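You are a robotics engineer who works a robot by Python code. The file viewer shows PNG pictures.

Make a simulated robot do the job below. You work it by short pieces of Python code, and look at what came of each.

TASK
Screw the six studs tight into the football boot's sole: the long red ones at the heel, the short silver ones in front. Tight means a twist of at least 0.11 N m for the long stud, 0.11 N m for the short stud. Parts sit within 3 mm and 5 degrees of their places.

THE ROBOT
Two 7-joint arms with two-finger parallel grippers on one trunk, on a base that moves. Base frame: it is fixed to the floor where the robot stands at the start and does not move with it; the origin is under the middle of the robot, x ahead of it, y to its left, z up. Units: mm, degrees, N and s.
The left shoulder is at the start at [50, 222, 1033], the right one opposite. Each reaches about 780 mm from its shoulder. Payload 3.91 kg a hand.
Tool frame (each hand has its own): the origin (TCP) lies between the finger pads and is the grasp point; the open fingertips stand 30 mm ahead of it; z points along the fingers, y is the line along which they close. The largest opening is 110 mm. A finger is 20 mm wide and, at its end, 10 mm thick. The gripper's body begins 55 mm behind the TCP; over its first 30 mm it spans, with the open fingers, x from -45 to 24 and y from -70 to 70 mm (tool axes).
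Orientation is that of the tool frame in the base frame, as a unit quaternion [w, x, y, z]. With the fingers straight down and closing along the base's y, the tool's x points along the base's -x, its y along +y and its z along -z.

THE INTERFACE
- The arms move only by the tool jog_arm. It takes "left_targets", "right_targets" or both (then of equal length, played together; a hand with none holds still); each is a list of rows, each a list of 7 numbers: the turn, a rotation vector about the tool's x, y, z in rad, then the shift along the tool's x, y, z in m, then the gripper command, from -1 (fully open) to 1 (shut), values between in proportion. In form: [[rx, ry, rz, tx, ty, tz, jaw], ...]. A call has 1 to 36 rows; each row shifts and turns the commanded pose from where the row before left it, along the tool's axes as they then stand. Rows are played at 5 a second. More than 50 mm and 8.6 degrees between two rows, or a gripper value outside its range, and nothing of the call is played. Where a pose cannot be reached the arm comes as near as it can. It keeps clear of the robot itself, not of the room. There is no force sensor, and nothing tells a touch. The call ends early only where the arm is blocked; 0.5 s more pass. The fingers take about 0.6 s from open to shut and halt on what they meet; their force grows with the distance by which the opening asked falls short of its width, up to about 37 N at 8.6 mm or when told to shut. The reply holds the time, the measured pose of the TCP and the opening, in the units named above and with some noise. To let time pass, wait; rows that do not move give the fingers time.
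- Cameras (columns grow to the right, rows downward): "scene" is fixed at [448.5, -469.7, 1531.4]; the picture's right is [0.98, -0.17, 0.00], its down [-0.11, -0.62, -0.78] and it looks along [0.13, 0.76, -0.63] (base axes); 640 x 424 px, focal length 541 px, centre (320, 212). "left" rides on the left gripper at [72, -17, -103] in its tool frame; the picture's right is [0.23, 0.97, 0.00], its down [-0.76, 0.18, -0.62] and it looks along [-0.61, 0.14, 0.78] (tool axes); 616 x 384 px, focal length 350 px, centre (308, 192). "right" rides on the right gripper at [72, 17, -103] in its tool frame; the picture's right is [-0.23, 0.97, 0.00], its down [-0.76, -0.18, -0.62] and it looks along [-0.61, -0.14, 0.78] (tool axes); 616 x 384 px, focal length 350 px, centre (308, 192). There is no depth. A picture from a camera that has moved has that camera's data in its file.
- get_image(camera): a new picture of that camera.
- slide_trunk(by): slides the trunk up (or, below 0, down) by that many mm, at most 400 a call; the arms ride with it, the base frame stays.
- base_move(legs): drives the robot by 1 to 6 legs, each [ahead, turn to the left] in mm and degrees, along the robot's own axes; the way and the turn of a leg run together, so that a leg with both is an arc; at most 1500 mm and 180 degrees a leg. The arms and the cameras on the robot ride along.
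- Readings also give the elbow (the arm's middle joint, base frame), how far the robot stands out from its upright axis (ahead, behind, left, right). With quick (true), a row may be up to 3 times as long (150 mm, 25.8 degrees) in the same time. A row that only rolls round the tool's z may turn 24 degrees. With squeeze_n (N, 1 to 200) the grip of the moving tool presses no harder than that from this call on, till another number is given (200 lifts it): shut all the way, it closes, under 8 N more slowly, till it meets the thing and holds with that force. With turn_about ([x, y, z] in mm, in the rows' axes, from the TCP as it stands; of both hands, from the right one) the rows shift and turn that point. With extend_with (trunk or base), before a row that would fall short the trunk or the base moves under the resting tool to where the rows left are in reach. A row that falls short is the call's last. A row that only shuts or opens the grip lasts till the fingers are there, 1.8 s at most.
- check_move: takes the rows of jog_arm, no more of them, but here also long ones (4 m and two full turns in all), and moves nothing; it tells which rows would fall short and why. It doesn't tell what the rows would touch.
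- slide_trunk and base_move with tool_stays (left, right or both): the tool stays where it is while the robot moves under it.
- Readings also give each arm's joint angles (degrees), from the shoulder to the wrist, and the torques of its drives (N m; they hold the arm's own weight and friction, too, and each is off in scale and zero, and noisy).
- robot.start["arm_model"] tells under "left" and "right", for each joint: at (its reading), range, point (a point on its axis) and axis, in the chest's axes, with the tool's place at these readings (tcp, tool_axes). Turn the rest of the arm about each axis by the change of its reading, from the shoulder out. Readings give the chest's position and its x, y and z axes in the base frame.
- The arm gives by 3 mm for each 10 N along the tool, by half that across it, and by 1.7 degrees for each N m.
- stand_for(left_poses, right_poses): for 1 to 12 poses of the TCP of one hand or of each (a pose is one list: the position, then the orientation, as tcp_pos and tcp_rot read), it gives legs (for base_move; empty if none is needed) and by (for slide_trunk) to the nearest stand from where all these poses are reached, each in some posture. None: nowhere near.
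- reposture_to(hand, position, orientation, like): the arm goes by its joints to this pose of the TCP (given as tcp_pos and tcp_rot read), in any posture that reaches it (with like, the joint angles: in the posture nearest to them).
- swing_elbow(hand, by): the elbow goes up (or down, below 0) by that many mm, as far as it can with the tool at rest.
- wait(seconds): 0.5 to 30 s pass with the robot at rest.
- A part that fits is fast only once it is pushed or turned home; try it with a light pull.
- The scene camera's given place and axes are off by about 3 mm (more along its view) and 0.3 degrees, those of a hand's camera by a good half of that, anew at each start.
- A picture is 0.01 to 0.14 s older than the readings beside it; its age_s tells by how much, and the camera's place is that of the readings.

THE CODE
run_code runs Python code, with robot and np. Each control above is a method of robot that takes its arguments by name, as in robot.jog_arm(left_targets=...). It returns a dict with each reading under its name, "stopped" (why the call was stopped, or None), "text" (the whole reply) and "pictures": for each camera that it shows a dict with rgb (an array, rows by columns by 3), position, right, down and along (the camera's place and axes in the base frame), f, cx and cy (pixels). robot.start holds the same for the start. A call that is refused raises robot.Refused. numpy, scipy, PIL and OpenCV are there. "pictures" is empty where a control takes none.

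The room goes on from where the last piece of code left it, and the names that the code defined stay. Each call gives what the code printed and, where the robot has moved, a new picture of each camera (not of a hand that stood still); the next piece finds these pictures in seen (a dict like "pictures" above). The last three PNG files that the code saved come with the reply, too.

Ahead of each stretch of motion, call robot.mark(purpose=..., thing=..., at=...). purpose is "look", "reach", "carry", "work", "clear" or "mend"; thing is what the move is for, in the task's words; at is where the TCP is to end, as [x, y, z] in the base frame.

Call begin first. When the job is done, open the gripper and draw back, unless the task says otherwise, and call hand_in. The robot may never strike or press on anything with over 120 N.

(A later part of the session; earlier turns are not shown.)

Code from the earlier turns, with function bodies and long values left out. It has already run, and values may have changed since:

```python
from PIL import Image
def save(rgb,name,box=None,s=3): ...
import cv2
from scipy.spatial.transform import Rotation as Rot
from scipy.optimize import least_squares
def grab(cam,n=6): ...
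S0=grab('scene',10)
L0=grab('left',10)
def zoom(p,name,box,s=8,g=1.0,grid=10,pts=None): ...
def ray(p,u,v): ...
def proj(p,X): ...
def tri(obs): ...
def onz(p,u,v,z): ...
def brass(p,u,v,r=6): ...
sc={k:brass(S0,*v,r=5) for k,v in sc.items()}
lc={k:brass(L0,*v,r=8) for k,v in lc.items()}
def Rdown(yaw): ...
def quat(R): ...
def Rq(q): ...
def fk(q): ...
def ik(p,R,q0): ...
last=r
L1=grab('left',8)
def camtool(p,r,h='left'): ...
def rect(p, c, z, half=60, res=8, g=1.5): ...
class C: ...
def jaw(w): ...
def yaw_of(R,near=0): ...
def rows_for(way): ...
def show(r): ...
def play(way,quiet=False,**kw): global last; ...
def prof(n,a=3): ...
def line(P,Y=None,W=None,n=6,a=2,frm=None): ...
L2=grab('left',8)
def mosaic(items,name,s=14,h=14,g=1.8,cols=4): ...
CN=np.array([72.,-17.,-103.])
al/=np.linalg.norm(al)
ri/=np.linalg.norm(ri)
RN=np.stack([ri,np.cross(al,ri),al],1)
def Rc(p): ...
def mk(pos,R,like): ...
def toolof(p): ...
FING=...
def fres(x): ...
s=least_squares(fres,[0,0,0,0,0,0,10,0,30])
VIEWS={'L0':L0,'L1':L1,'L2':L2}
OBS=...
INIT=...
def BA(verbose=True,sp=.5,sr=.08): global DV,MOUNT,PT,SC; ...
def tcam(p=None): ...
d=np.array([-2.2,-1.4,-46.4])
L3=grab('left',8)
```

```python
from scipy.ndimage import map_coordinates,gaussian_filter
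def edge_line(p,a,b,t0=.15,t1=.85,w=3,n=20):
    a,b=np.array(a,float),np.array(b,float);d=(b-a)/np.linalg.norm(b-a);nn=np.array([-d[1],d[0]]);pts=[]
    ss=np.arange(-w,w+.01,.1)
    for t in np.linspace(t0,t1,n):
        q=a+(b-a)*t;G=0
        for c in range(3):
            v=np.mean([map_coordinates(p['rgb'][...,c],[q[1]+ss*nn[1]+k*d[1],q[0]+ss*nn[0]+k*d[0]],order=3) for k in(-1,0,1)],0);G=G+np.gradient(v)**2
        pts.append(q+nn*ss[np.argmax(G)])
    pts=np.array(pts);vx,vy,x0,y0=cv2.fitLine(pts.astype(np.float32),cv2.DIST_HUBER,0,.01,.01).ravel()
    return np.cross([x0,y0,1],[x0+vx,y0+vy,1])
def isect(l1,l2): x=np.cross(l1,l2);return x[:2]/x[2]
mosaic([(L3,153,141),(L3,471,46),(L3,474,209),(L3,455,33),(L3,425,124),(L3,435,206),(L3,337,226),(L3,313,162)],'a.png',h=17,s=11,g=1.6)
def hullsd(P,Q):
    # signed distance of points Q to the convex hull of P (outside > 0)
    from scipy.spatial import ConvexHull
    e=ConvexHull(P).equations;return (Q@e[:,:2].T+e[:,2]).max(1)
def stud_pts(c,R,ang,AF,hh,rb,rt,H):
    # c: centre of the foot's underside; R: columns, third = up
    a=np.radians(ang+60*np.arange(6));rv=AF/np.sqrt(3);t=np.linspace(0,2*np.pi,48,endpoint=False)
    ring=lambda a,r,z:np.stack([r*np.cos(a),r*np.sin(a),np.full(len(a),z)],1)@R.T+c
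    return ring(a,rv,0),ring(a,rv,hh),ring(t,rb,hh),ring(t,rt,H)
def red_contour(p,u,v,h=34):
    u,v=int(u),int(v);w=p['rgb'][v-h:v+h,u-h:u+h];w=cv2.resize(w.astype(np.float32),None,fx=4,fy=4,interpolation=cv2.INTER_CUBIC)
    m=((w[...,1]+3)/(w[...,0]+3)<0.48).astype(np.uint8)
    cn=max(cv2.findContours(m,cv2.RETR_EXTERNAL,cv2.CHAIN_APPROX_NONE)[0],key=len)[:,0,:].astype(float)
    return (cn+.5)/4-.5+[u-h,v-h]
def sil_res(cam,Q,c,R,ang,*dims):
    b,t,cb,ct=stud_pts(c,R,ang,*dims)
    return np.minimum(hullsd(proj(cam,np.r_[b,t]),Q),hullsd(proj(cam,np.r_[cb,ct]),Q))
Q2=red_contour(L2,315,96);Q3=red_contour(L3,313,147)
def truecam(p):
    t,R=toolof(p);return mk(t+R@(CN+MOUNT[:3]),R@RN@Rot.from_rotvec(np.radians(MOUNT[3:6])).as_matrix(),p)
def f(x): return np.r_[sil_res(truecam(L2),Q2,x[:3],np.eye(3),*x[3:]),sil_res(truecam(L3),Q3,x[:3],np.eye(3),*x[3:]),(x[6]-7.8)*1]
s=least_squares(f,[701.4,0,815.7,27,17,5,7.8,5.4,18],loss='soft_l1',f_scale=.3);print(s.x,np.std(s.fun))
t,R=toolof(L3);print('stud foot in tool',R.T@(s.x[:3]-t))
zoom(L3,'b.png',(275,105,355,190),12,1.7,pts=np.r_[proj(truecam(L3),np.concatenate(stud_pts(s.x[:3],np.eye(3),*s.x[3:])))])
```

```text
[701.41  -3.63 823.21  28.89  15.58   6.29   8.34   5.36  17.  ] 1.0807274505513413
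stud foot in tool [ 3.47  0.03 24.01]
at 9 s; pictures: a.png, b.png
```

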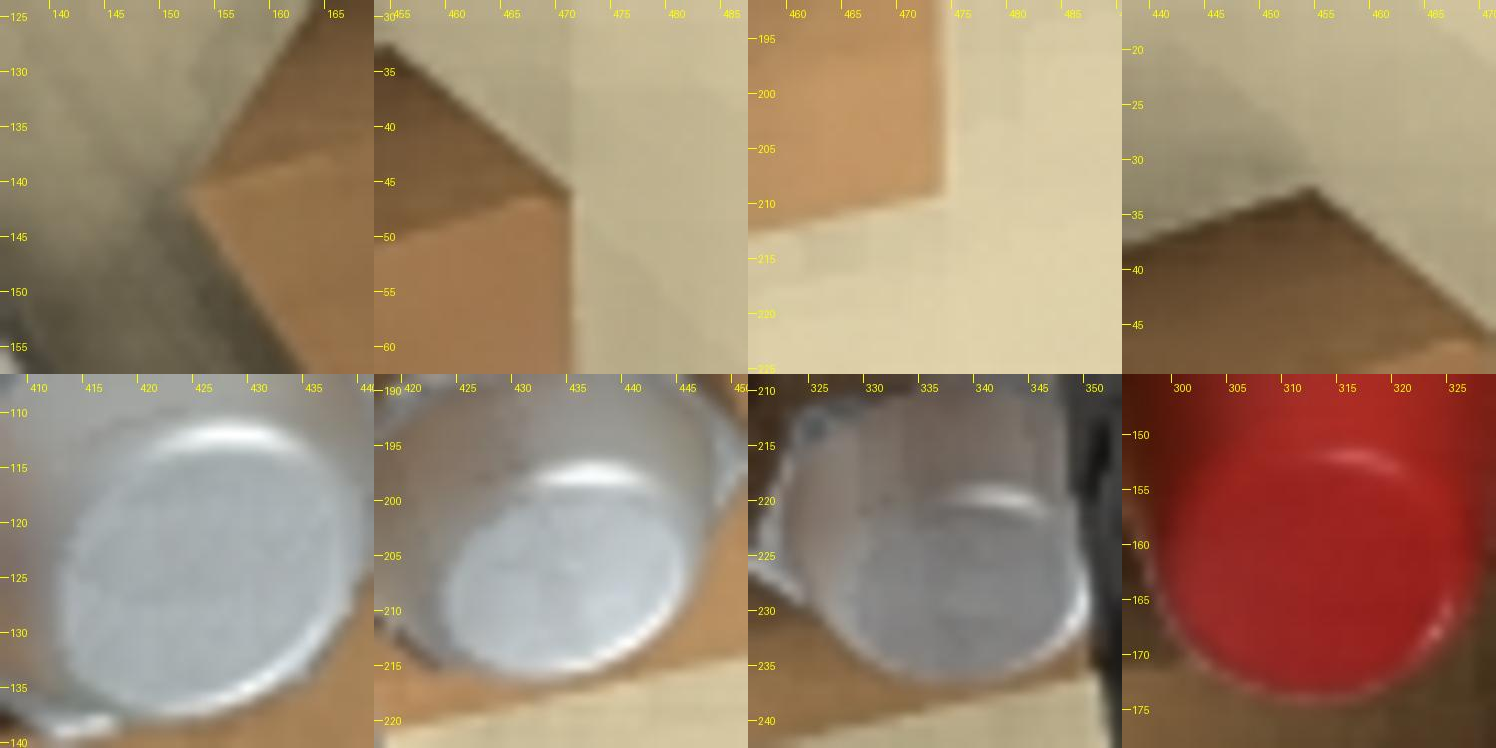

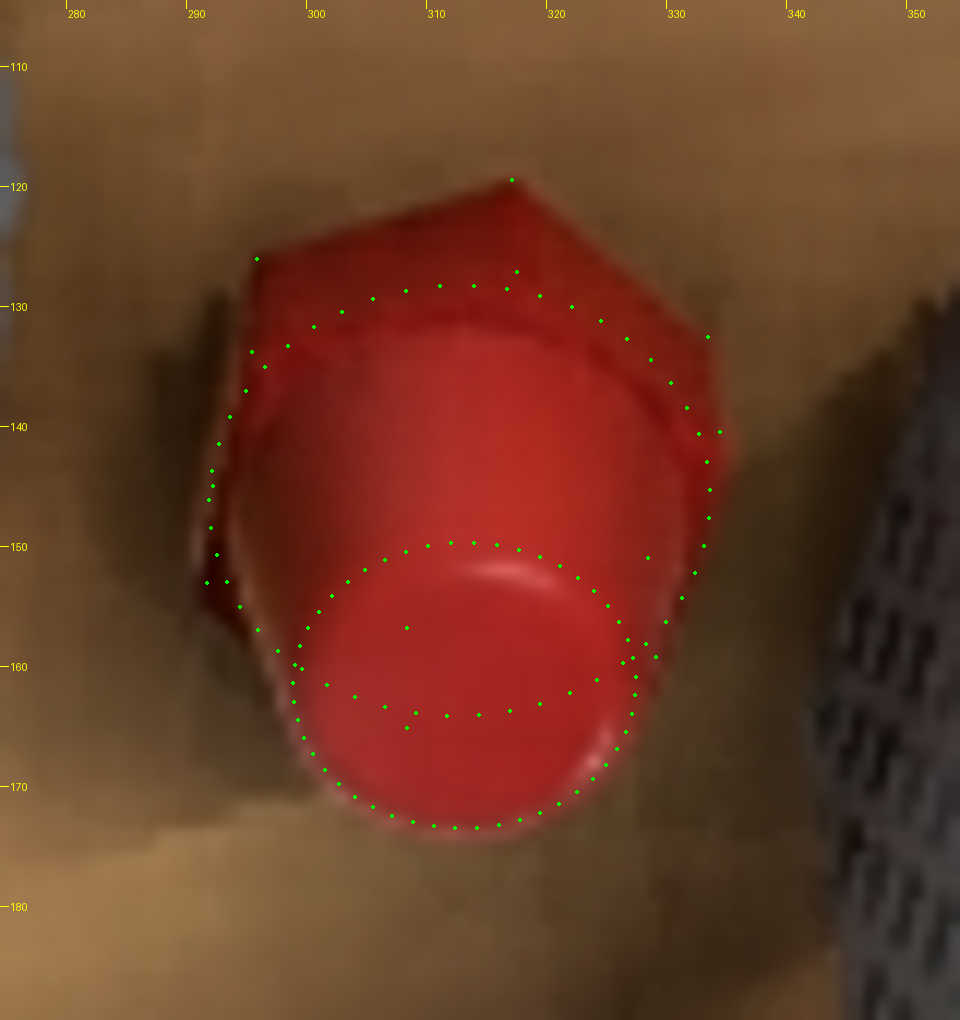

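```python
VIEWS['L3']=L3
OBS+=[('L3','A',152.2,140.7),('L3','C',471.2,45.9),('L3','D',474.3,209.0),('L3','Cb',454.8,32.3),('L3','Snr',425.6,125.2),('L3','Snl',434.6,206.8),('L3','Smid',338.0,228.3),('L3','Rmid',313.0,162.7)]
cs=BA(sp=.7,sr=.12)
def f(x): return np.r_[sil_res(cs['L2'],Q2,x[:3],np.eye(3),*x[3:]),sil_res(cs['L3'],Q3,x[:3],np.eye(3),*x[3:]),(x[6]-7.5)*10,(x[2]-PT['A'][2])*10]
s=least_squares(f,[701.4,0,815.7,27,17,5,7.8,5.4,18],loss='soft_l1',f_scale=.3);print(s.x,np.std(s.fun))
def tool_from_true(cam):
    R=Rc(cam)@(RN@Rot.from_rotvec(np.radians(MOUNT[3:6])).as_matrix()).T
    return np.array(cam['position'])-R@(CN+MOUNT[:3]),R
t,R=tool_from_true(cs['L3']);print(t,R[:2,2]*1000,'stud foot in tool',R.T@(s.x[:3]-t))
zoom(L3,'b.png',(275,105,355,190),12,1.7,pts=np.r_[proj(cs['L3'],np.concatenate(stud_pts(s.x[:3],np.eye(3),*s.x[3:])))])
```

```text
mount [ 2.37 -1.2   0.16 -0.02 -0.18  0.07  9.69  0.91 30.01] +- [0.38 0.3  0.51 0.11 0.1  0.07 0.08 0.14 0.3 ]
scene [ 1.06 -3.26  2.83  0.06  0.1  -0.13]
dv [[ 0.11  0.11  0.11  0.02 -0.01  0.02]
 [ 0.09 -0.44 -0.27 -0.09 -0.01 -0.01]
 [-0.47  0.59  0.39  0.03  0.03 -0.02]
 [ 0.24 -0.16 -0.32 -0.03 -0.01 -0.02]]
rms px 0.2251244071174678
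A [769.73  13.08 816.15] [0.56 0.61 0.94]
B [731.71  87.89 816.13] [0.77 0.83 0.95]
C [650.7  -48.27 816.1 ] [0.52 0.49 0.94]
D [612.29  25.92 816.15] [0.59 0.63 0.94]
Cb [651.09 -48.48 799.  ] [0.53 0.5  1.04]
Rfar [720.3   59.65 834.28] [0.63 0.65 0.96]
Smid [681.31  39.36 828.7 ] [0.47 0.59 0.86]
Sfar [740.54  21.16 828.74] [0.52 0.59 0.87]
Rmid [700.96   0.21 834.34] [0.47 0.59 0.96]
Snr [660.7  -20.59 828.79] [0.48 0.51 0.87]
Snl [640.8   18.34 828.71] [0.49 0.56 0.86]
H1 [528.46 303.89 953.53] [1.21 1.62 1.01]
H2 [569.21 325.31 953.53] [1.23 1.68 1.01]
M1 [580.15 189.59 953.52] [0.82 0.65 1.01]
M2 [630.71 215.88 953.53] [0.96 0.72 1.  ]
F1 [613.4  139.01 953.53] [0.85 0.59 0.99]
F2 [655.18 161.07 953.52] [0.74 0.79 1.01]
big [(('S', 'D'), array([-0.3, -0.9])), (('L1', 'Smid'), array([-0.2,  0.8]))]
[700.75   0.09 816.12  28.08  16.38   7.56   7.48   5.73  17.73] 0.8852350907281047
[701.97  -0.42 846.91] [-4.44  3.14] stud foot in tool [-0.35  1.11 30.8 ]
at 9 s; pictures: b.png
```

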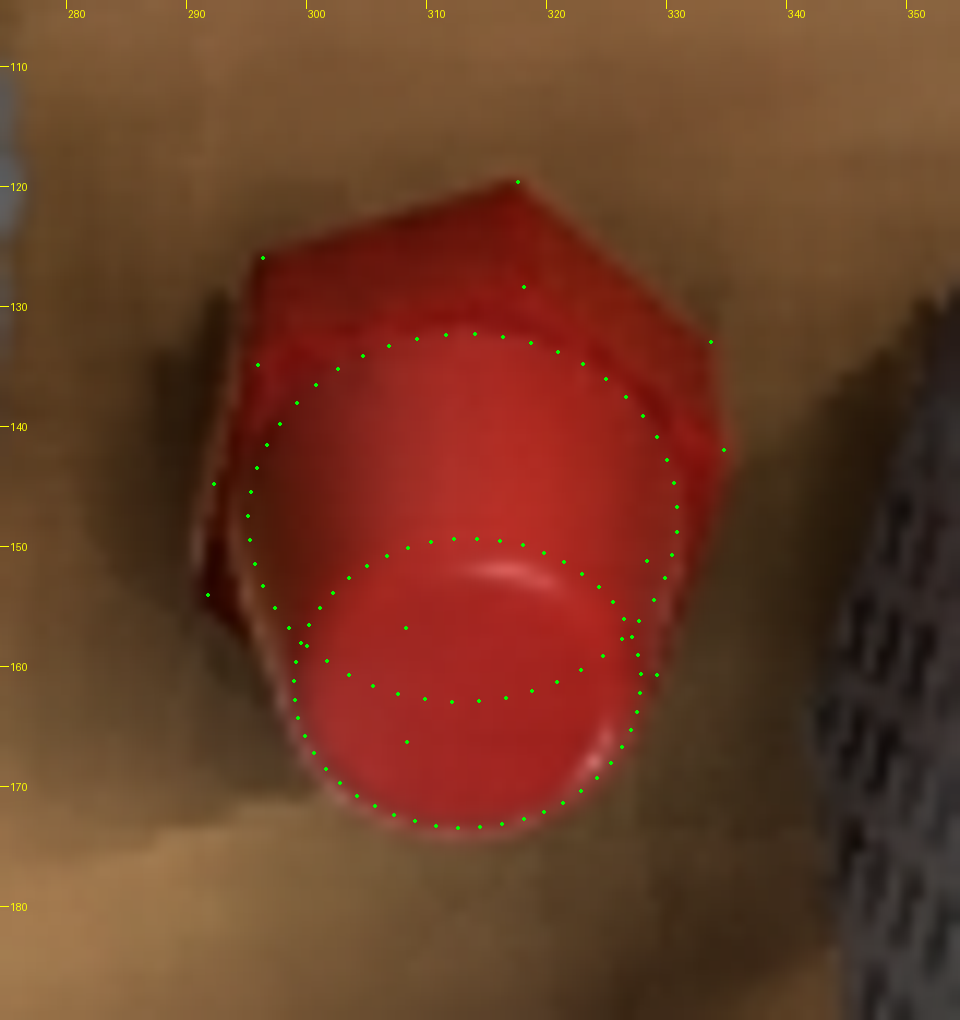

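```python
P=C.p+Rdown(C.yaw)@np.array([-0.3,1.0,0])
r=play([(P,-93,24),(P,-93,19),(P,-93,0)])
L4=grab('left',8);print(toolof(L4)[0])
zoom(L4,'a.png',(255,90,385,210),9,1.7)
```

```text
t 9.9 stop None cmd [700.32   1.75 848.6 ] -93 | tcp [699.7, 1.0, 847.3] yaw -92.9 z-axis [-0.0042, 0.0015] w 15.8
   q [88.3, 39.2, -108.9, 70.1, -84.1, 71.0, -37.6] tau [14.99, 1.54, 4.24, -0.69, -0.03, -0.13, -0.03] chest [97.3, -21.4, 1144.9]
[699.35  -0.53 846.3 ]
at 10 s; pictures: scene, left, a.png
```

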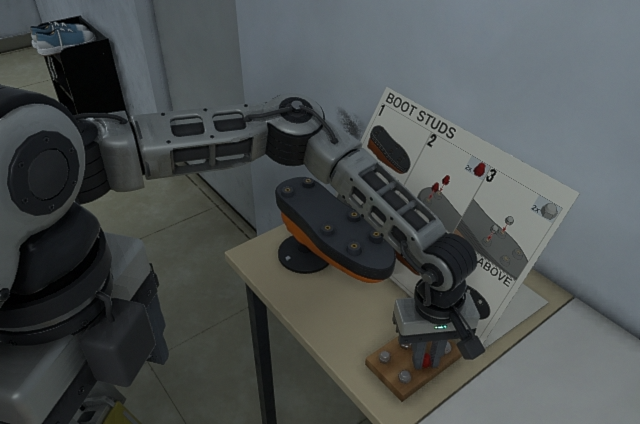

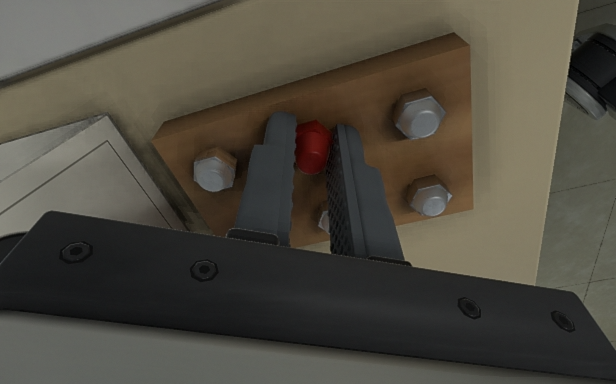

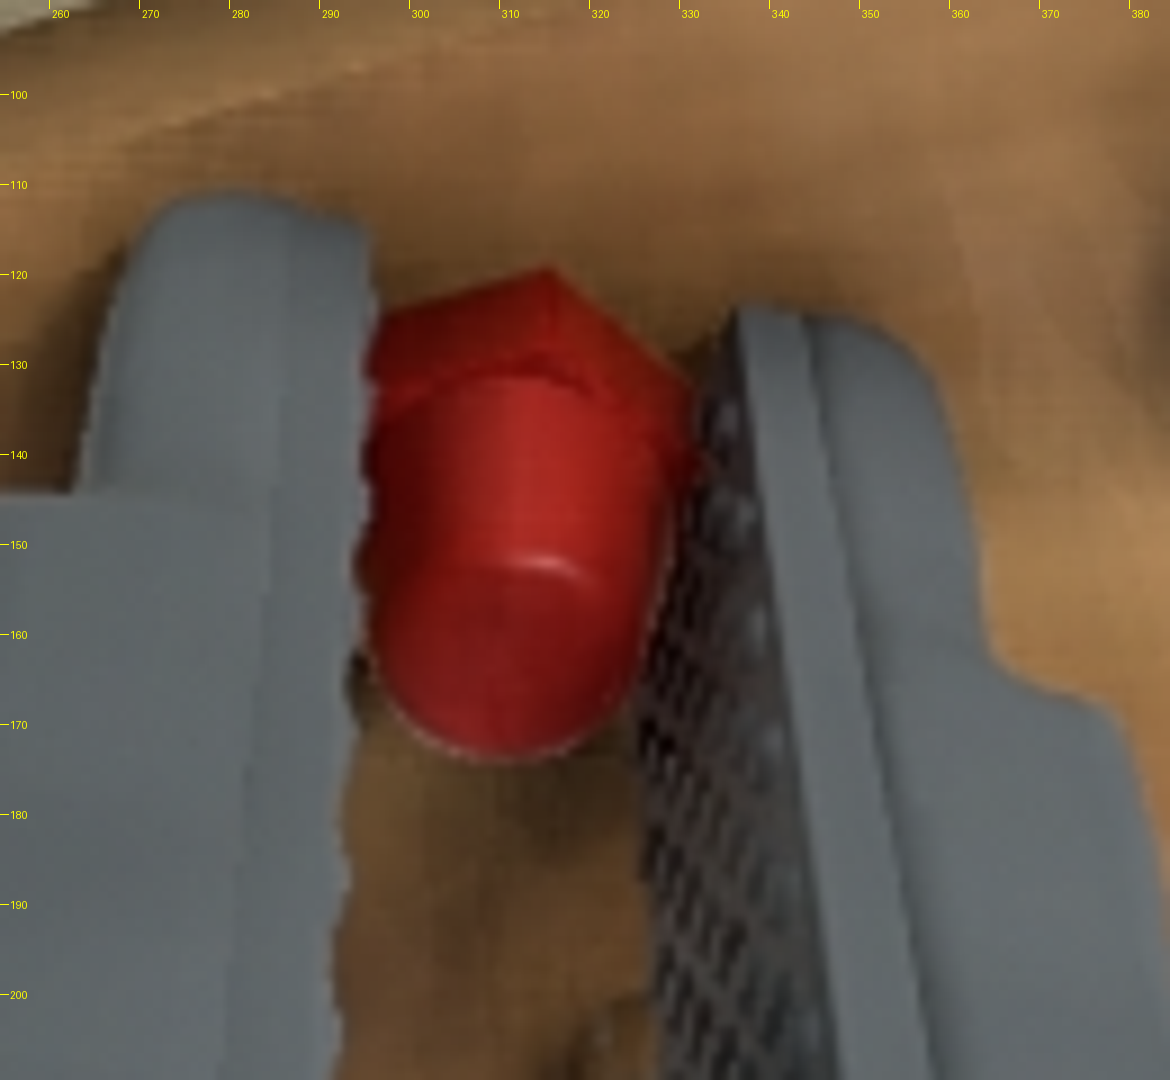

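```python
from scipy.interpolate import BSpline
def curve(ctrl,n,a=3,Y=None,W=None,yr=(0,1),wr=(0,1),lift=None):
    ctrl=np.array([C.p]+[np.asarray(c,float) for c in ctrl]);k=min(3,len(ctrl)-1);m=len(ctrl)
    sp=BSpline(np.r_[np.zeros(k),np.linspace(0,1,m-k+1),np.ones(k)],ctrl,k)
    u=np.linspace(0,1,600);X=sp(u);s=np.r_[0,np.cumsum(np.linalg.norm(np.diff(X,axis=0),axis=1))];s/=s[-1]
    Y=C.yaw if Y is None else Y;W=C.w if W is None else W;out=[]
    ss=lambda t,r:np.clip((t-r[0])/(r[1]-r[0]),0,1)
    ea=lambda t:0.5*t+0.5*t*t*(3-2*t)
    for i,f in enumerate(prof(n,a)):
        t=(i+1)/n
        out.append((np.array([np.interp(f,s,X[:,j]) for j in range(3)]),C.yaw+(Y-C.yaw)*ea(ss(t,yr)),C.w+(W-C.w)*ss(t,wr)))
    return out
def pr(way):
    p,y=C.p,C.yaw
    for P,Y,W in way: print(np.round(P,1),round(Y,1),round(W,1),'| step %.1f %.1f'%(np.linalg.norm(P-p),Y-y));p,y=P,Y
OFF=np.array([0.0,1.8,1.6])   # commanded minus true
tgt=PT['H2']+[0,0,63]+OFF
way=curve([C.p+[0,0,60],C.p+[0,0,170],[665,80,1035],[590,270,1035],tgt],n=20,a=4,Y=125,yr=(.2,1))
pr(way)
print(robot.check_move(left_targets=rows_for(way))['text'])
```

```text
[700.3   1.8 852.7] -93.0 0.0 | step 4.1 0.0
[700.3   1.8 863.8] -93.0 0.0 | step 11.1 0.0
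[700.3   1.8 881.8] -93.0 0.0 | step 18.0 0.0
[700.1   2.2 906.6] -93.0 0.0 | step 24.9 0.0
[699.4   3.8 938.4] -85.0 0.0 | step 31.8 8.0
[697.6   7.8 969.9] -74.7 0.0 | step 31.8 10.3
[693.2  17.6 999.6] -62.5 0.0 | step 31.6 12.2
[ 683.6   39.2 1020.2] -48.7 0.0 | step 31.3 13.8
[ 671.6   67.3 1028.3] -33.7 0.0 | step 31.7 15.1
[ 659.5   96.6 1031.3] -17.6 0.0 | step 31.8 16.0
[ 647.5  126.  1032.7] -1.0 0.0 | step 31.8 16.7
[ 635.6  155.4 1033.5] 16.0 0.0 | step 31.8 17.0
[ 623.8  185.  1033.6] 33.0 0.0 | step 31.8 17.0
[ 612.2  214.5 1032.9] 49.6 0.0 | step 31.8 16.7
[ 600.6  244.1 1031.2] 65.7 0.0 | step 31.8 16.0
[ 589.2  273.7 1028.4] 80.7 0.0 | step 31.8 15.1
[ 580.5  296.7 1025.1] 94.5 0.0 | step 24.9 13.8
[ 574.3  313.2 1021.7] 106.7 0.0 | step 18.0 12.2
[ 570.6  323.3 1019.2] 117.0 0.0 | step 11.1 10.3
[ 569.2  327.1 1018.1] 125.0 0.0 | step 4.1 8.0
every row is in reach
at 10 s; pictures: scene
```

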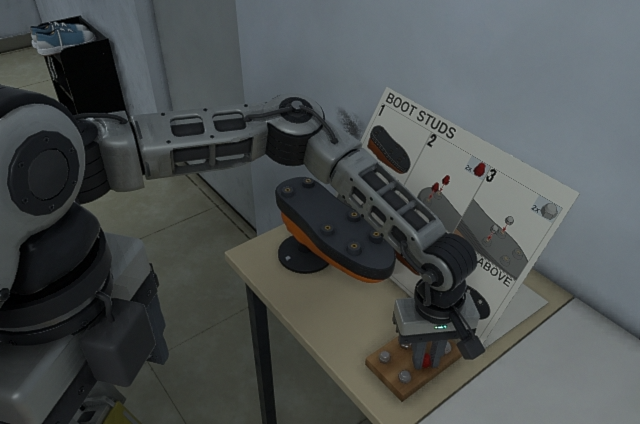

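```python
robot.mark(purpose='carry',thing='first long red stud to the heel',at=[569,325,985])
r=play(way,quick=True);print(r['text'])
L5=grab('left',8);S5=grab('scene',8);print(toolof(L5)[0],toolof(L5)[1][:2,2]*1000)
zoom(L5,'a.png',(245,70,385,200),8,1.7)
u,v=proj(SC,C.p-[0,0,33]);zoom(S5,'b.png',(int(u)-40,int(v)-35,int(u)+40,int(v)+45),12,2.0)
```

```text
t 14.3 stop None cmd [ 569.21  327.11 1018.13] 125.0 | tcp [568.2, 325.6, 1017.4] yaw 125.1 z-axis [-0.0009, -0.0018] w 15.9
   q [122.7, 104.3, -103.9, 108.2, -91.8, 109.4, 154.7] tau [3.86, -4.51, 4.92, 0.53, -0.06, 0.02, 0.01] chest [96.8, -20.1, 1146.2]
time: 14.3
left_tcp_pos: [568.2, 325.6, 1017.4]
left_tcp_rot: [0.0, 0.461, 0.887, -0.001]
left_grip_width: 15.9
left_joint angles: [122.7, 104.3, -103.9, 108.2, -91.8, 109.4, 154.7]
left_joint torques: [3.86, -4.51, 4.92, 0.53, -0.06, 0.02, 0.01]
left_elbow: [324.5, 440.3, 1113.3]
right_tcp_pos: [343.2, -258.2, 1218.8]
right_tcp_rot: [0.001, 0.219, 0.976, 0.001]
right_grip_width: 110.1
right_joint angles: [118.3, 31.8, -70.6, 103.3, -55.5, 114.8, -96.4]
right_joint torques: [9.91, 0.01, 4.47, -2.83, -0.01, 0.05, 0.03]
right_elbow: [192.2, -466.1, 1275.8]
left joints allow a turn about the tool's z of: [320.0, -10.0]
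trunk travel left (down, up): [-386.0, 97.0]
robot x, y, heading: [97.7, -21.2, -25.2]
stands out: [368.0, 293.0, 574.0, 429.0]
chest position: [96.8, -20.1, 1146.2]
chest axes: [[0.9051, -0.4253, 0.0], [0.4253, 0.9051, 0.0], [0.0, 0.0, 1.0]]
[ 566.78  325.81 1016.35] [-0.17 -3.17]
at 14 s; pictures: scene, left, a.png, b.png
```

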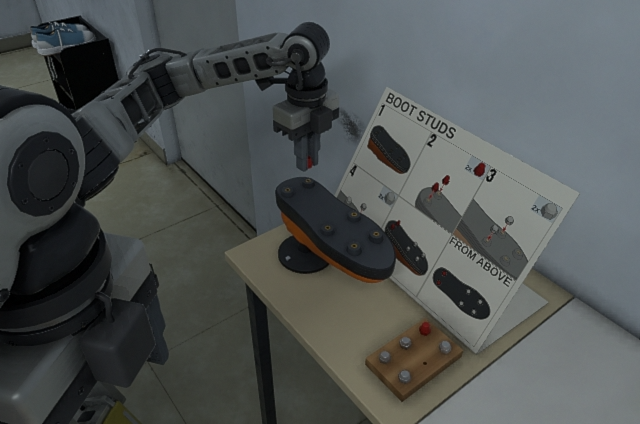

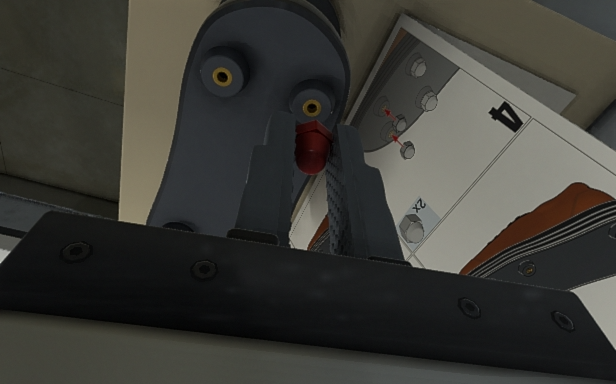

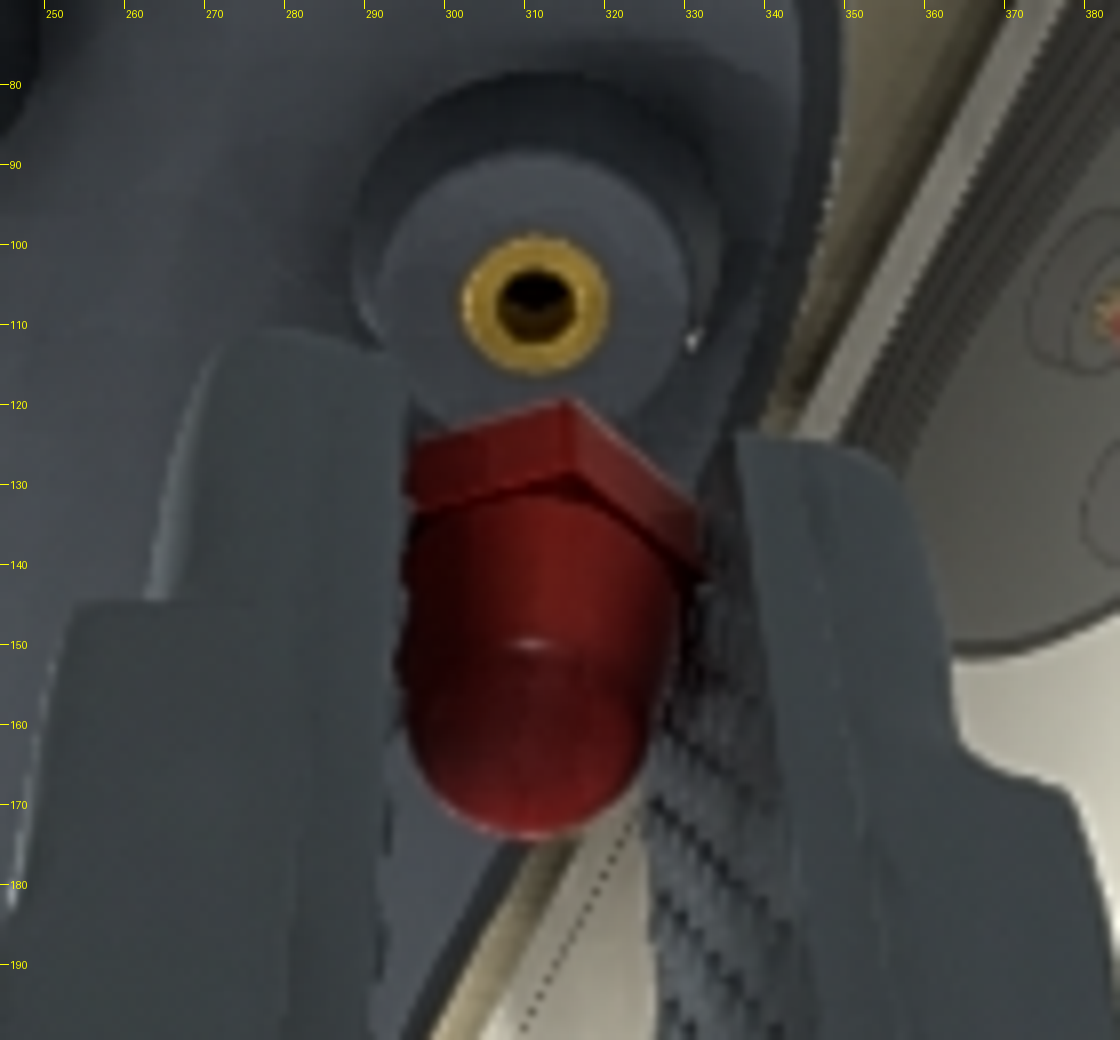

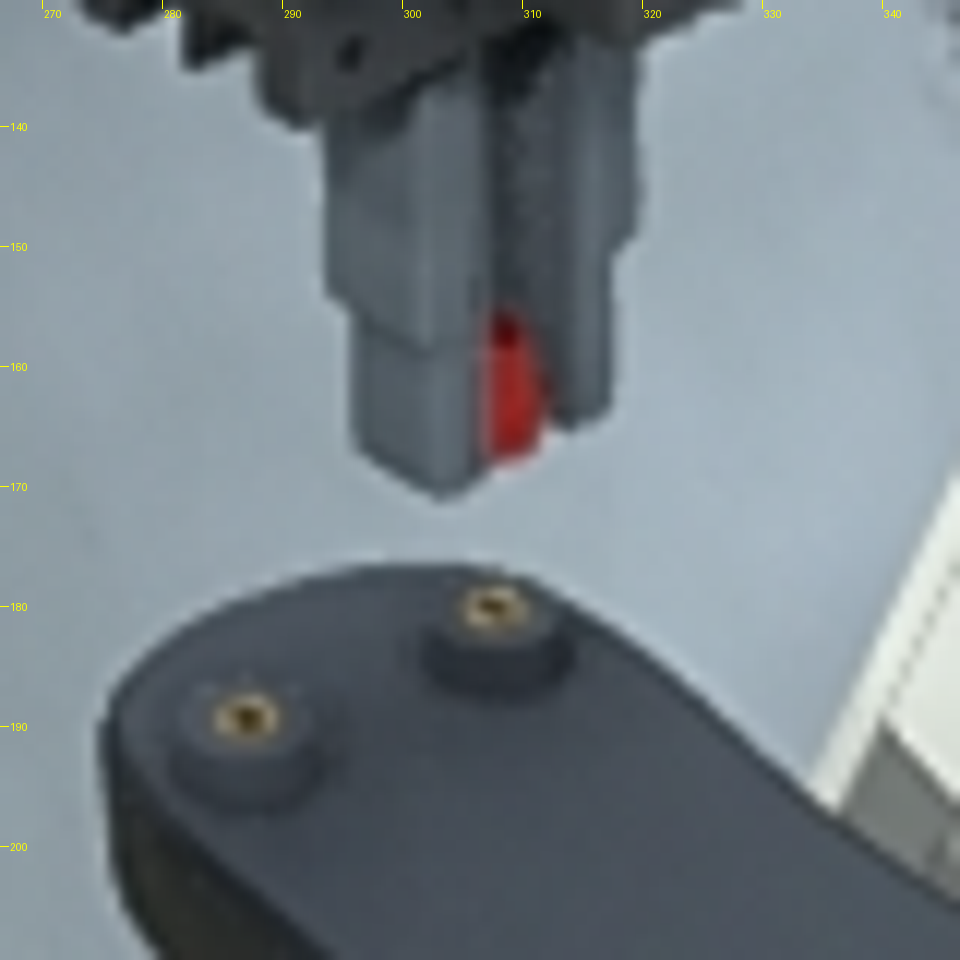

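```python
def ring_pts(p,u,v,rmax=15):
    # outer edge of the brass ring, sub-pixel
    a=p['rgb'];m=(a[...,0]-a[...,2]);out=[];rs=np.arange(0,rmax,.1)
    for t in np.linspace(0,2*np.pi,48,endpoint=False):
        vv=map_coordinates(m,[v+rs*np.sin(t),u+rs*np.cos(t)],order=3);i=np.argmax(vv)
        if vv[i]<20: continue
        lo=np.median(vv[-12:]);th=(vv[i]+lo)/2;j=i+np.argmax(vv[i:]<th)
        out.append((u+rs[j]*np.cos(t),v+rs[j]*np.sin(t)))
    return np.array(out)
def ring_fit(p,u,v,rmax=15,zt=None):
    # centre (pixel) of the ring taken as a circle level in the tool frame
    cam=tcam(p);Q=ring_pts(p,u,v,rmax);zt=zt if zt else 60
    XY=np.array([onz(cam,a,b,zt)[:2] for a,b in Q])
    s=least_squares(lambda x:np.linalg.norm(XY-x[:2],axis=1)-x[2],[*XY.mean(0),4.5],loss='soft_l1',f_scale=.1)
    return proj(cam,[s.x[0],s.x[1],zt]),s.x[2],np.std(s.fun)
h2=ring_fit(L5,311.3,107.5,zt=63);h1=ring_fit(L5,222,77,zt=63);print(h2,h1)
VIEWS['L5']=L5;OBS+=[('L5','H2',*h2[0]),('L5','H1',*h1[0])]
cs=BA(sp=.7,sr=.12)
t,R=tool_from_true(cs['L5']);print(t,R[:2,2]*1000)
for k in('H1','H2'):print(k,R.T@(PT[k]-t))
print(np.linalg.norm(PT['H1']-PT['H2']),np.linalg.norm(PT['M1']-PT['M2']),np.linalg.norm(PT['F1']-PT['F2']))
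for zt in(61,62,63,64):
    a,b=onz(tcam(),*h1[0],zt),onz(tcam(),*h2[0],zt);print(zt,b,np.linalg.norm(a-b))
# stud in the fingers
UP=np.diag([1.,-1,-1])
def red_in_hand(p,zf=30.8):
    cam=tcam(p);Q=red_contour(p,312,147)
    Q=Q[((Q[:,1]<132)&(Q[:,0]>299)&(Q[:,0]<329))|((Q[:,1]>167))]
    s=least_squares(lambda x:sil_res(cam,Q,np.array([x[0],x[1],zf]),UP,x[2],16.7,7,7.5,5.73,17.73+x[3]),[0,0,0,0],loss='soft_l1',f_scale=.3);return s.x,np.std(s.fun)
for p in(L3,L4,L5):print(red_in_hand(p))
```

```text
(array([311.39, 107.66]), np.float64(4.619140411474915), np.float64(0.18251740810679587)) (array([221.85,  76.64]), np.float64(4.628834301284668), np.float64(0.035559834688815635))
mount [ 2.32 -1.24  0.2  -0.01 -0.16  0.06  9.68  0.9  30.02] +- [0.37 0.3  0.5  0.11 0.1  0.07 0.08 0.14 0.3 ]
scene [ 1.26 -3.94  3.6   0.05  0.04 -0.17]
dv [[-0.05  0.13  0.    0.02  0.    0.02]
 [-0.03 -0.43 -0.22 -0.09 -0.    0.01]
 [-0.54  0.62  0.36  0.03  0.03 -0.01]
 [ 0.17 -0.14 -0.39 -0.03 -0.01 -0.01]
 [ 0.4  -0.06  0.13 -0.   -0.01  0.  ]]
rms px 0.22069836237348847
A [769.7   13.27 815.87] [0.55 0.57 0.88]
B [731.57  88.1  815.86] [0.75 0.8  0.89]
C [650.57 -48.21 815.83] [0.51 0.48 0.87]
D [612.08  26.05 815.87] [0.55 0.61 0.88]
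Cb [650.97 -48.43 798.74] [0.52 0.49 0.98]
Rfar [720.15  59.83 834.05] [0.6  0.61 0.91]
Smid [681.18  39.51 828.46] [0.45 0.55 0.81]
Sfar [740.47  21.33 828.49] [0.51 0.56 0.82]
Rmid [700.87   0.33 834.11] [0.46 0.57 0.91]
Snr [660.58 -20.51 828.55] [0.47 0.5  0.81]
Snl [640.64  18.45 828.46] [0.47 0.54 0.81]
H1 [527.6  304.05 953.63] [0.63 0.73 0.88]
H2 [568.29 325.38 953.63] [0.72 0.69 0.88]
M1 [579.72 189.62 953.63] [0.65 0.56 0.88]
M2 [630.22 215.91 953.64] [0.75 0.62 0.88]
F1 [612.98 139.1  953.63] [0.69 0.53 0.87]
F2 [654.84 161.08 953.63] [0.62 0.69 0.89]
big [(('S', 'D'), array([-0.3, -0.9])), (('L1', 'Smid'), array([-0.2,  0.8]))]
[ 567.18  325.75 1016.48] [ 0.04 -3.22]
H1 [  5.07 -44.75  62.92]
H2 [-0.78  0.81 62.85]
45.94064794314657 56.93154108459737 47.274434164676954
61 [ 0.07  0.59 61.  ] 45.41293806160356
62 [-0.38  0.7  62.  ] 45.690178406152675
63 [-0.84  0.82 63.  ] 45.96741875070176
64 [-1.29  0.93 64.  ] 46.24465909525086
(array([-0.52,  1.1 ,  1.17, -0.15]), np.float64(0.27263822445155067))
(array([-0.53,  0.24,  0.86, -0.03]), np.float64(0.16987192843149648))
(array([-1.12,  0.  ,  0.37, -0.91]), np.float64(0.41903536414131964))
at 14 s; pictures: none, as the robot has not moved
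```

```python
RING=4.62
STUD=np.array([-0.53,0.15,30.8])
d=Rdown(C.yaw)@(np.array([-0.85,0.82,63.0])-STUD-[0,0,7.5]);print(d)
r=play(line(C.p+d,Y=135,n=4,a=1))
L6=grab('left',8);S6=grab('scene',8);print(toolof(L6)[0],toolof(L6)[1][:2,2]*1000)
zoom(L6,'a.png',(170,60,385,200),6,1.9)
u,v=proj(SC,C.p-[0,0,33]);zoom(S6,'b.png',(int(u)-30,int(v)-25,int(u)+30,int(v)+25),16,2.0)
```

```text
[  0.73   0.12 -24.7 ]
t 15.5 stop None cmd [569.95 327.23 993.43] 135.0 | tcp [569.2, 325.5, 992.9] yaw 134.8 z-axis [-0.0008, -0.0018] w 15.9
   q [120.2, 105.4, -106.2, 108.6, -93.1, 104.9, 163.9] tau [4.66, -4.06, 4.9, 0.45, 0.08, 0.02, -0.07] chest [96.8, -20.1, 1146.1]
[567.31 326.47 992.34] [-2.92 -0.49]
at 15 s; pictures: scene, left, a.png, b.png
```

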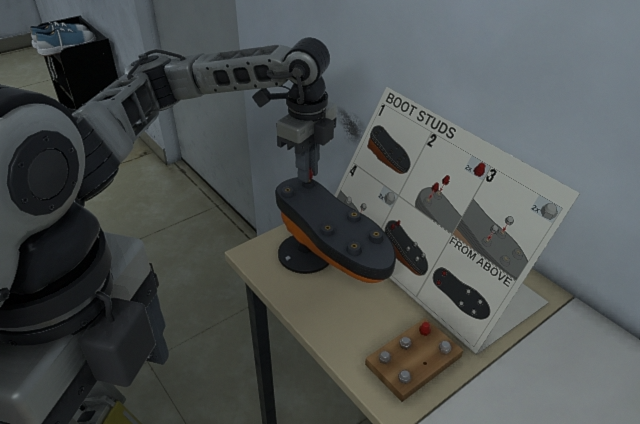

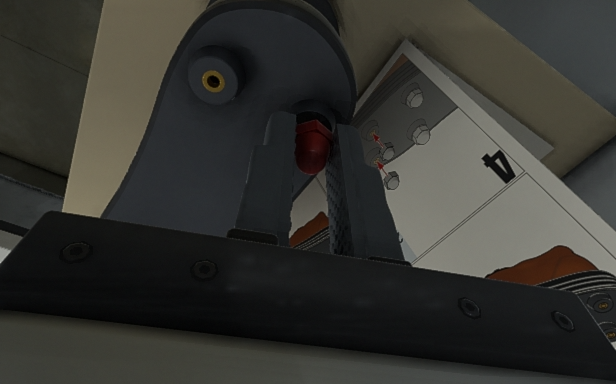

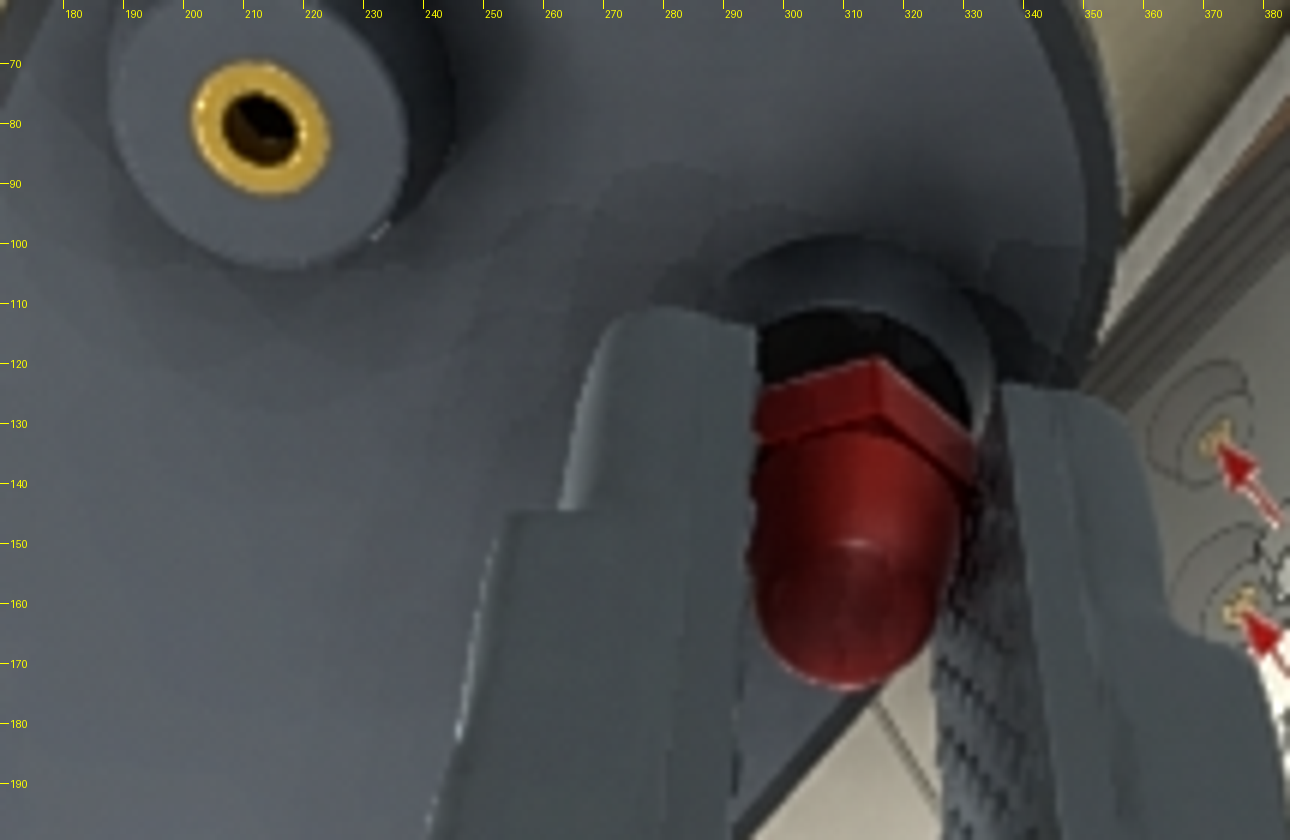

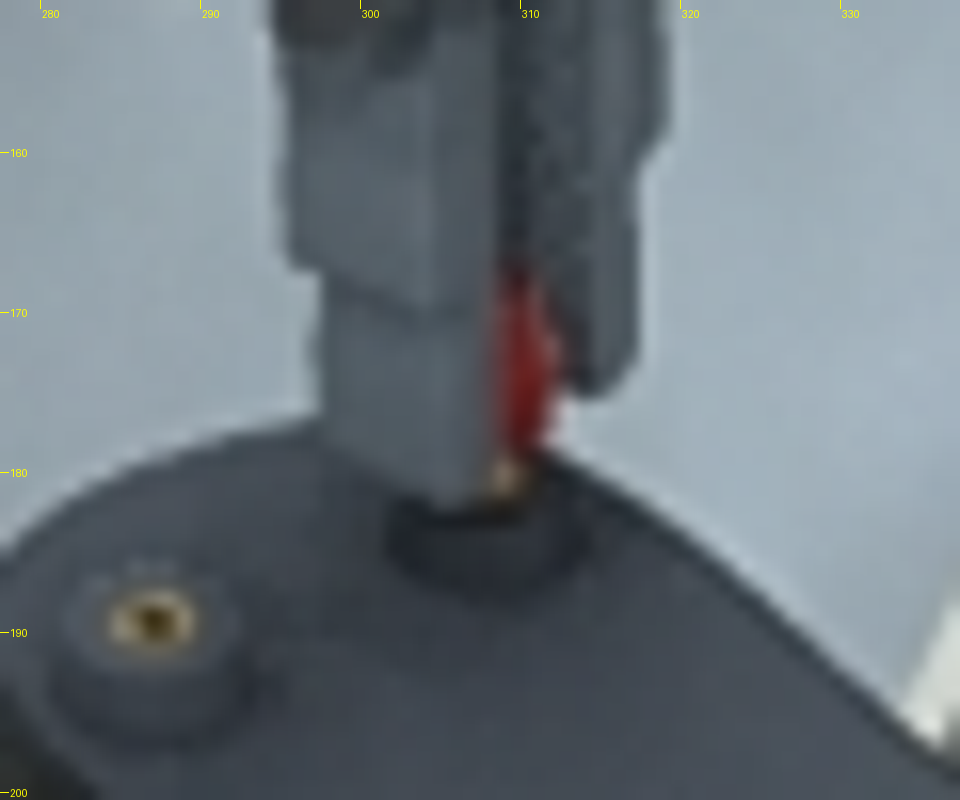

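```python
def circ_edge(p,c,rad,angs,w=2.5,chan=None,minG=1.0):
    # edge points near the image of a circle (tool frame centre c, level)
    cam=tcam(p);a=np.radians(np.array(angs,float));pts=[]
    P=lambda r:proj(cam,np.stack([c[0]+r*np.cos(a),c[1]+r*np.sin(a),np.full(len(a),c[2])],1))
    q=P(rad);nn=P(rad+.1)-q;nn/=np.linalg.norm(nn,axis=1)[:,None];ss=np.arange(-w,w+.01,.1)
    g=p['rgb'].mean(2) if chan is None else chan
    for qi,n in zip(q,nn):
        d=np.array([-n[1],n[0]])
        v=np.mean([map_coordinates(g,[qi[1]+ss*n[1]+k*d[1],qi[0]+ss*n[0]+k*d[0]],order=3) for k in(-1,0,1)],0);G=np.abs(np.gradient(v))*10
        i=np.argmax(G)
        if G[i]>minG and 0<i<len(ss)-1: pts.append(qi+n*ss[i])
    return np.array(pts).reshape(-1,2)
def cfit(p,Q,zt,r0=None):
    cam=tcam(p);XY=np.array([onz(cam,a,b,zt)[:2] for a,b in Q])
    s=least_squares(lambda x:np.linalg.norm(XY-x[:2],axis=1)-x[2],[*XY.mean(0),10],loss='soft_l1',f_scale=.1);return s.x,np.std(s.fun)
Q=circ_edge(L5,[-.85,.82,63],10,range(-90,91,6));print(cfit(L5,Q,63))
Q=circ_edge(L5,[5.07,-44.8,63],10,range(0,360,6));print(cfit(L5,Q,63))
def Rmeas(p,r):
    a=Rot.from_matrix([toolof(p)[1],Rq(r['left_tcp_rot'])]);return a.mean().as_matrix()
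def locate(p,r,target,rings,arc=range(-35,56,5),zprior=None,RB=10.0,draw=None):
    R=Rmeas(p,r);t=(toolof(p)[0]+np.array(r['left_tcp_pos']))/2;cam=tcam(p)
    h=R.T@(PT[target]-t);h0=h.copy()
    for it in range(3):
        data=[]
        for k in rings:
            c=h+R.T@(PT[k]-PT[target]);u,v=proj(cam,c);Q=ring_pts(p,u,v,18)
            if len(Q)>10: data.append((R.T@(PT[k]-PT[target]),RING,Q,1.))
        if arc is not None and it>0:
            Q=circ_edge(p,h,RB,arc)
            if len(Q)>3: data.append((np.zeros(3),RB,Q,1.))
        def f(h):
            out=[]
            for o,rad,Q,w in data:
                c=h+o;XY=np.array([onz(cam,a,b,c[2])[:2] for a,b in Q]);out.append((np.linalg.norm(XY-c[:2],axis=1)-rad)/.1*w/np.sqrt(len(Q)/6))
            out.append((h-h0)/np.array([2,2,.7]) if zprior is None else np.r_[(h-h0)[:2]/2,(h[2]-zprior[0])/zprior[1]])
            return np.concatenate(out)
        s=least_squares(f,h,loss='soft_l1');h=s.x
    if draw: zoom(p,draw,(130,20,500,260),4,1.9,grid=20,pts=np.concatenate([d[2] for d in data]))
    print('socket in tool',h,'by readings',h0,'n',[len(d[2]) for d in data],'res %.2f'%np.std(s.fun))
    return h
h=locate(L6,last,'H2',['H1'],draw='a.png')
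h=locate(L6,last,'H2',['H1'],arc=None,zprior=(38.3,.3))
```

```text
(array([-0.75,  0.6 ,  9.89]), np.float64(0.3003039452614028))
(array([  5.04, -44.78,  10.06]), np.float64(0.20169512599076048))
socket in tool [-0.99 -0.4  38.3 ] by readings [-0.48 -0.32 38.99] n [48, 19] res 0.20
socket in tool [-0.97 -0.41 38.31] by readings [-0.48 -0.32 38.99] n [48] res 0.10
at 15 s; pictures: a.png
```

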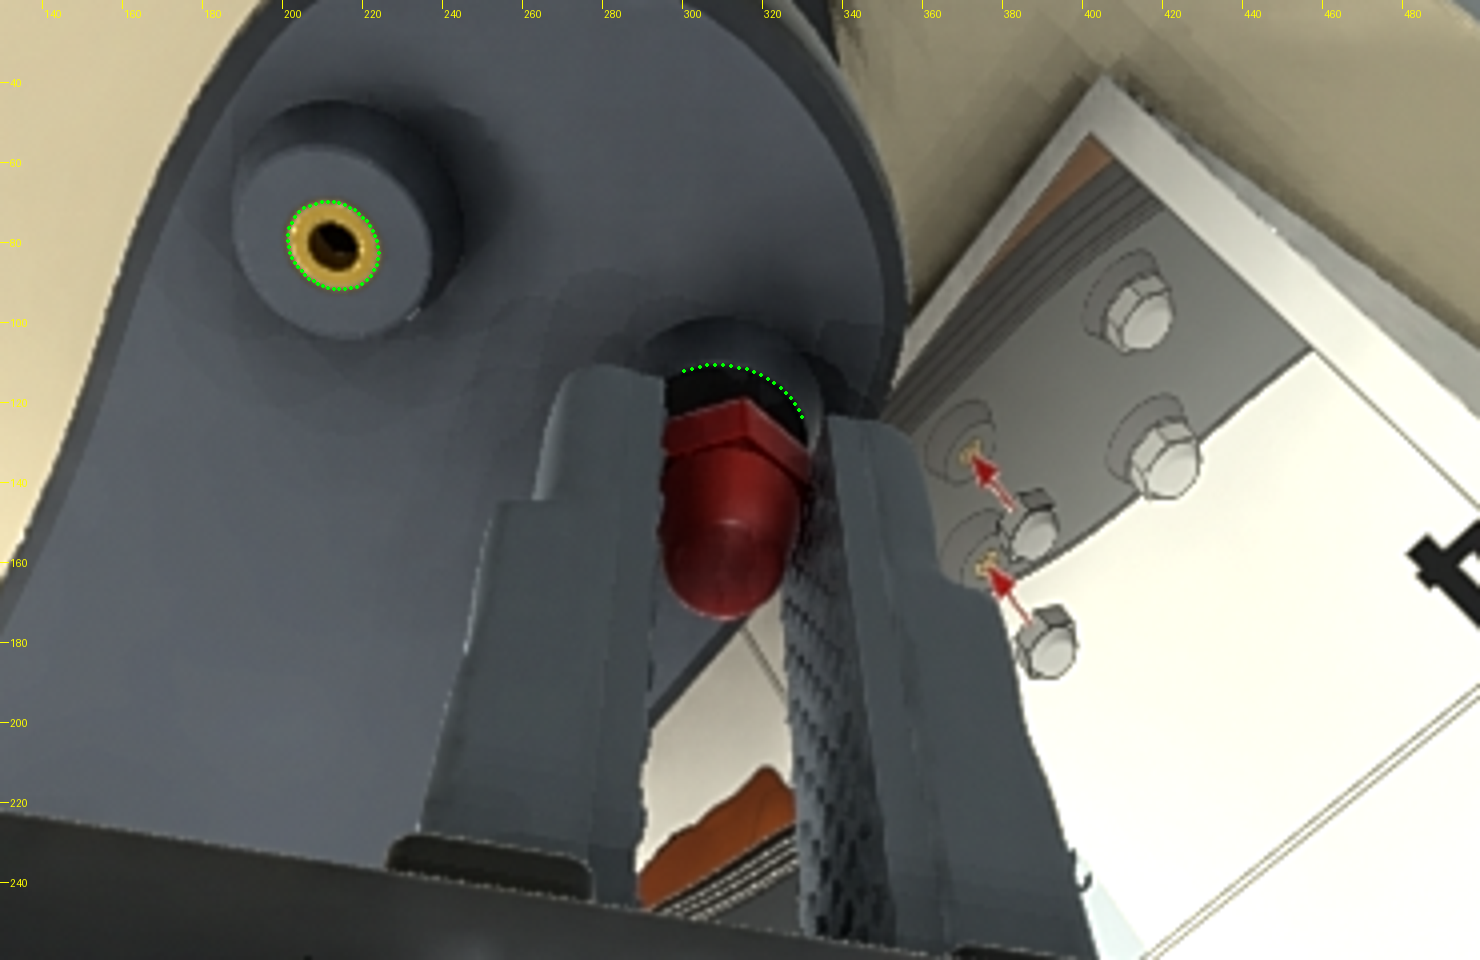

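```python
d=Rdown(C.yaw)@np.array([-0.45,-0.55,0]);P=C.p+d
robot.mark(purpose='work',thing='start the first long stud in its heel socket',at=list(P-[0,0,6]))
r=play([(P-[0,0,.5],135,0),(P-[0,0,2.0],135,0),(P-[0,0,3.5],135,0),(P-[0,0,4.5],135,0)])
L7=grab('left',8)
h=locate(L7,last,'H2',['H1'])
zoom(L7,'a.png',(255,90,385,210),8,1.9)
```

```text
t 16.5 stop None cmd [569.88 326.52 988.93] 135 | tcp [569.6, 324.3, 988.6] yaw 134.7 z-axis [-0.0008, -0.0018] w 15.9
   q [119.7, 105.4, -106.8, 108.7, -93.3, 103.9, 164.0] tau [3.33, -3.84, 4.39, 0.46, -0.12, -0.45, -0.04] chest [96.6, -20.1, 1146.1]
socket in tool [-0.06  0.02 33.85] by readings [ 0.75  0.09 34.6 ] n [48, 19] res 0.25
at 17 s; pictures: scene, left, a.png
```

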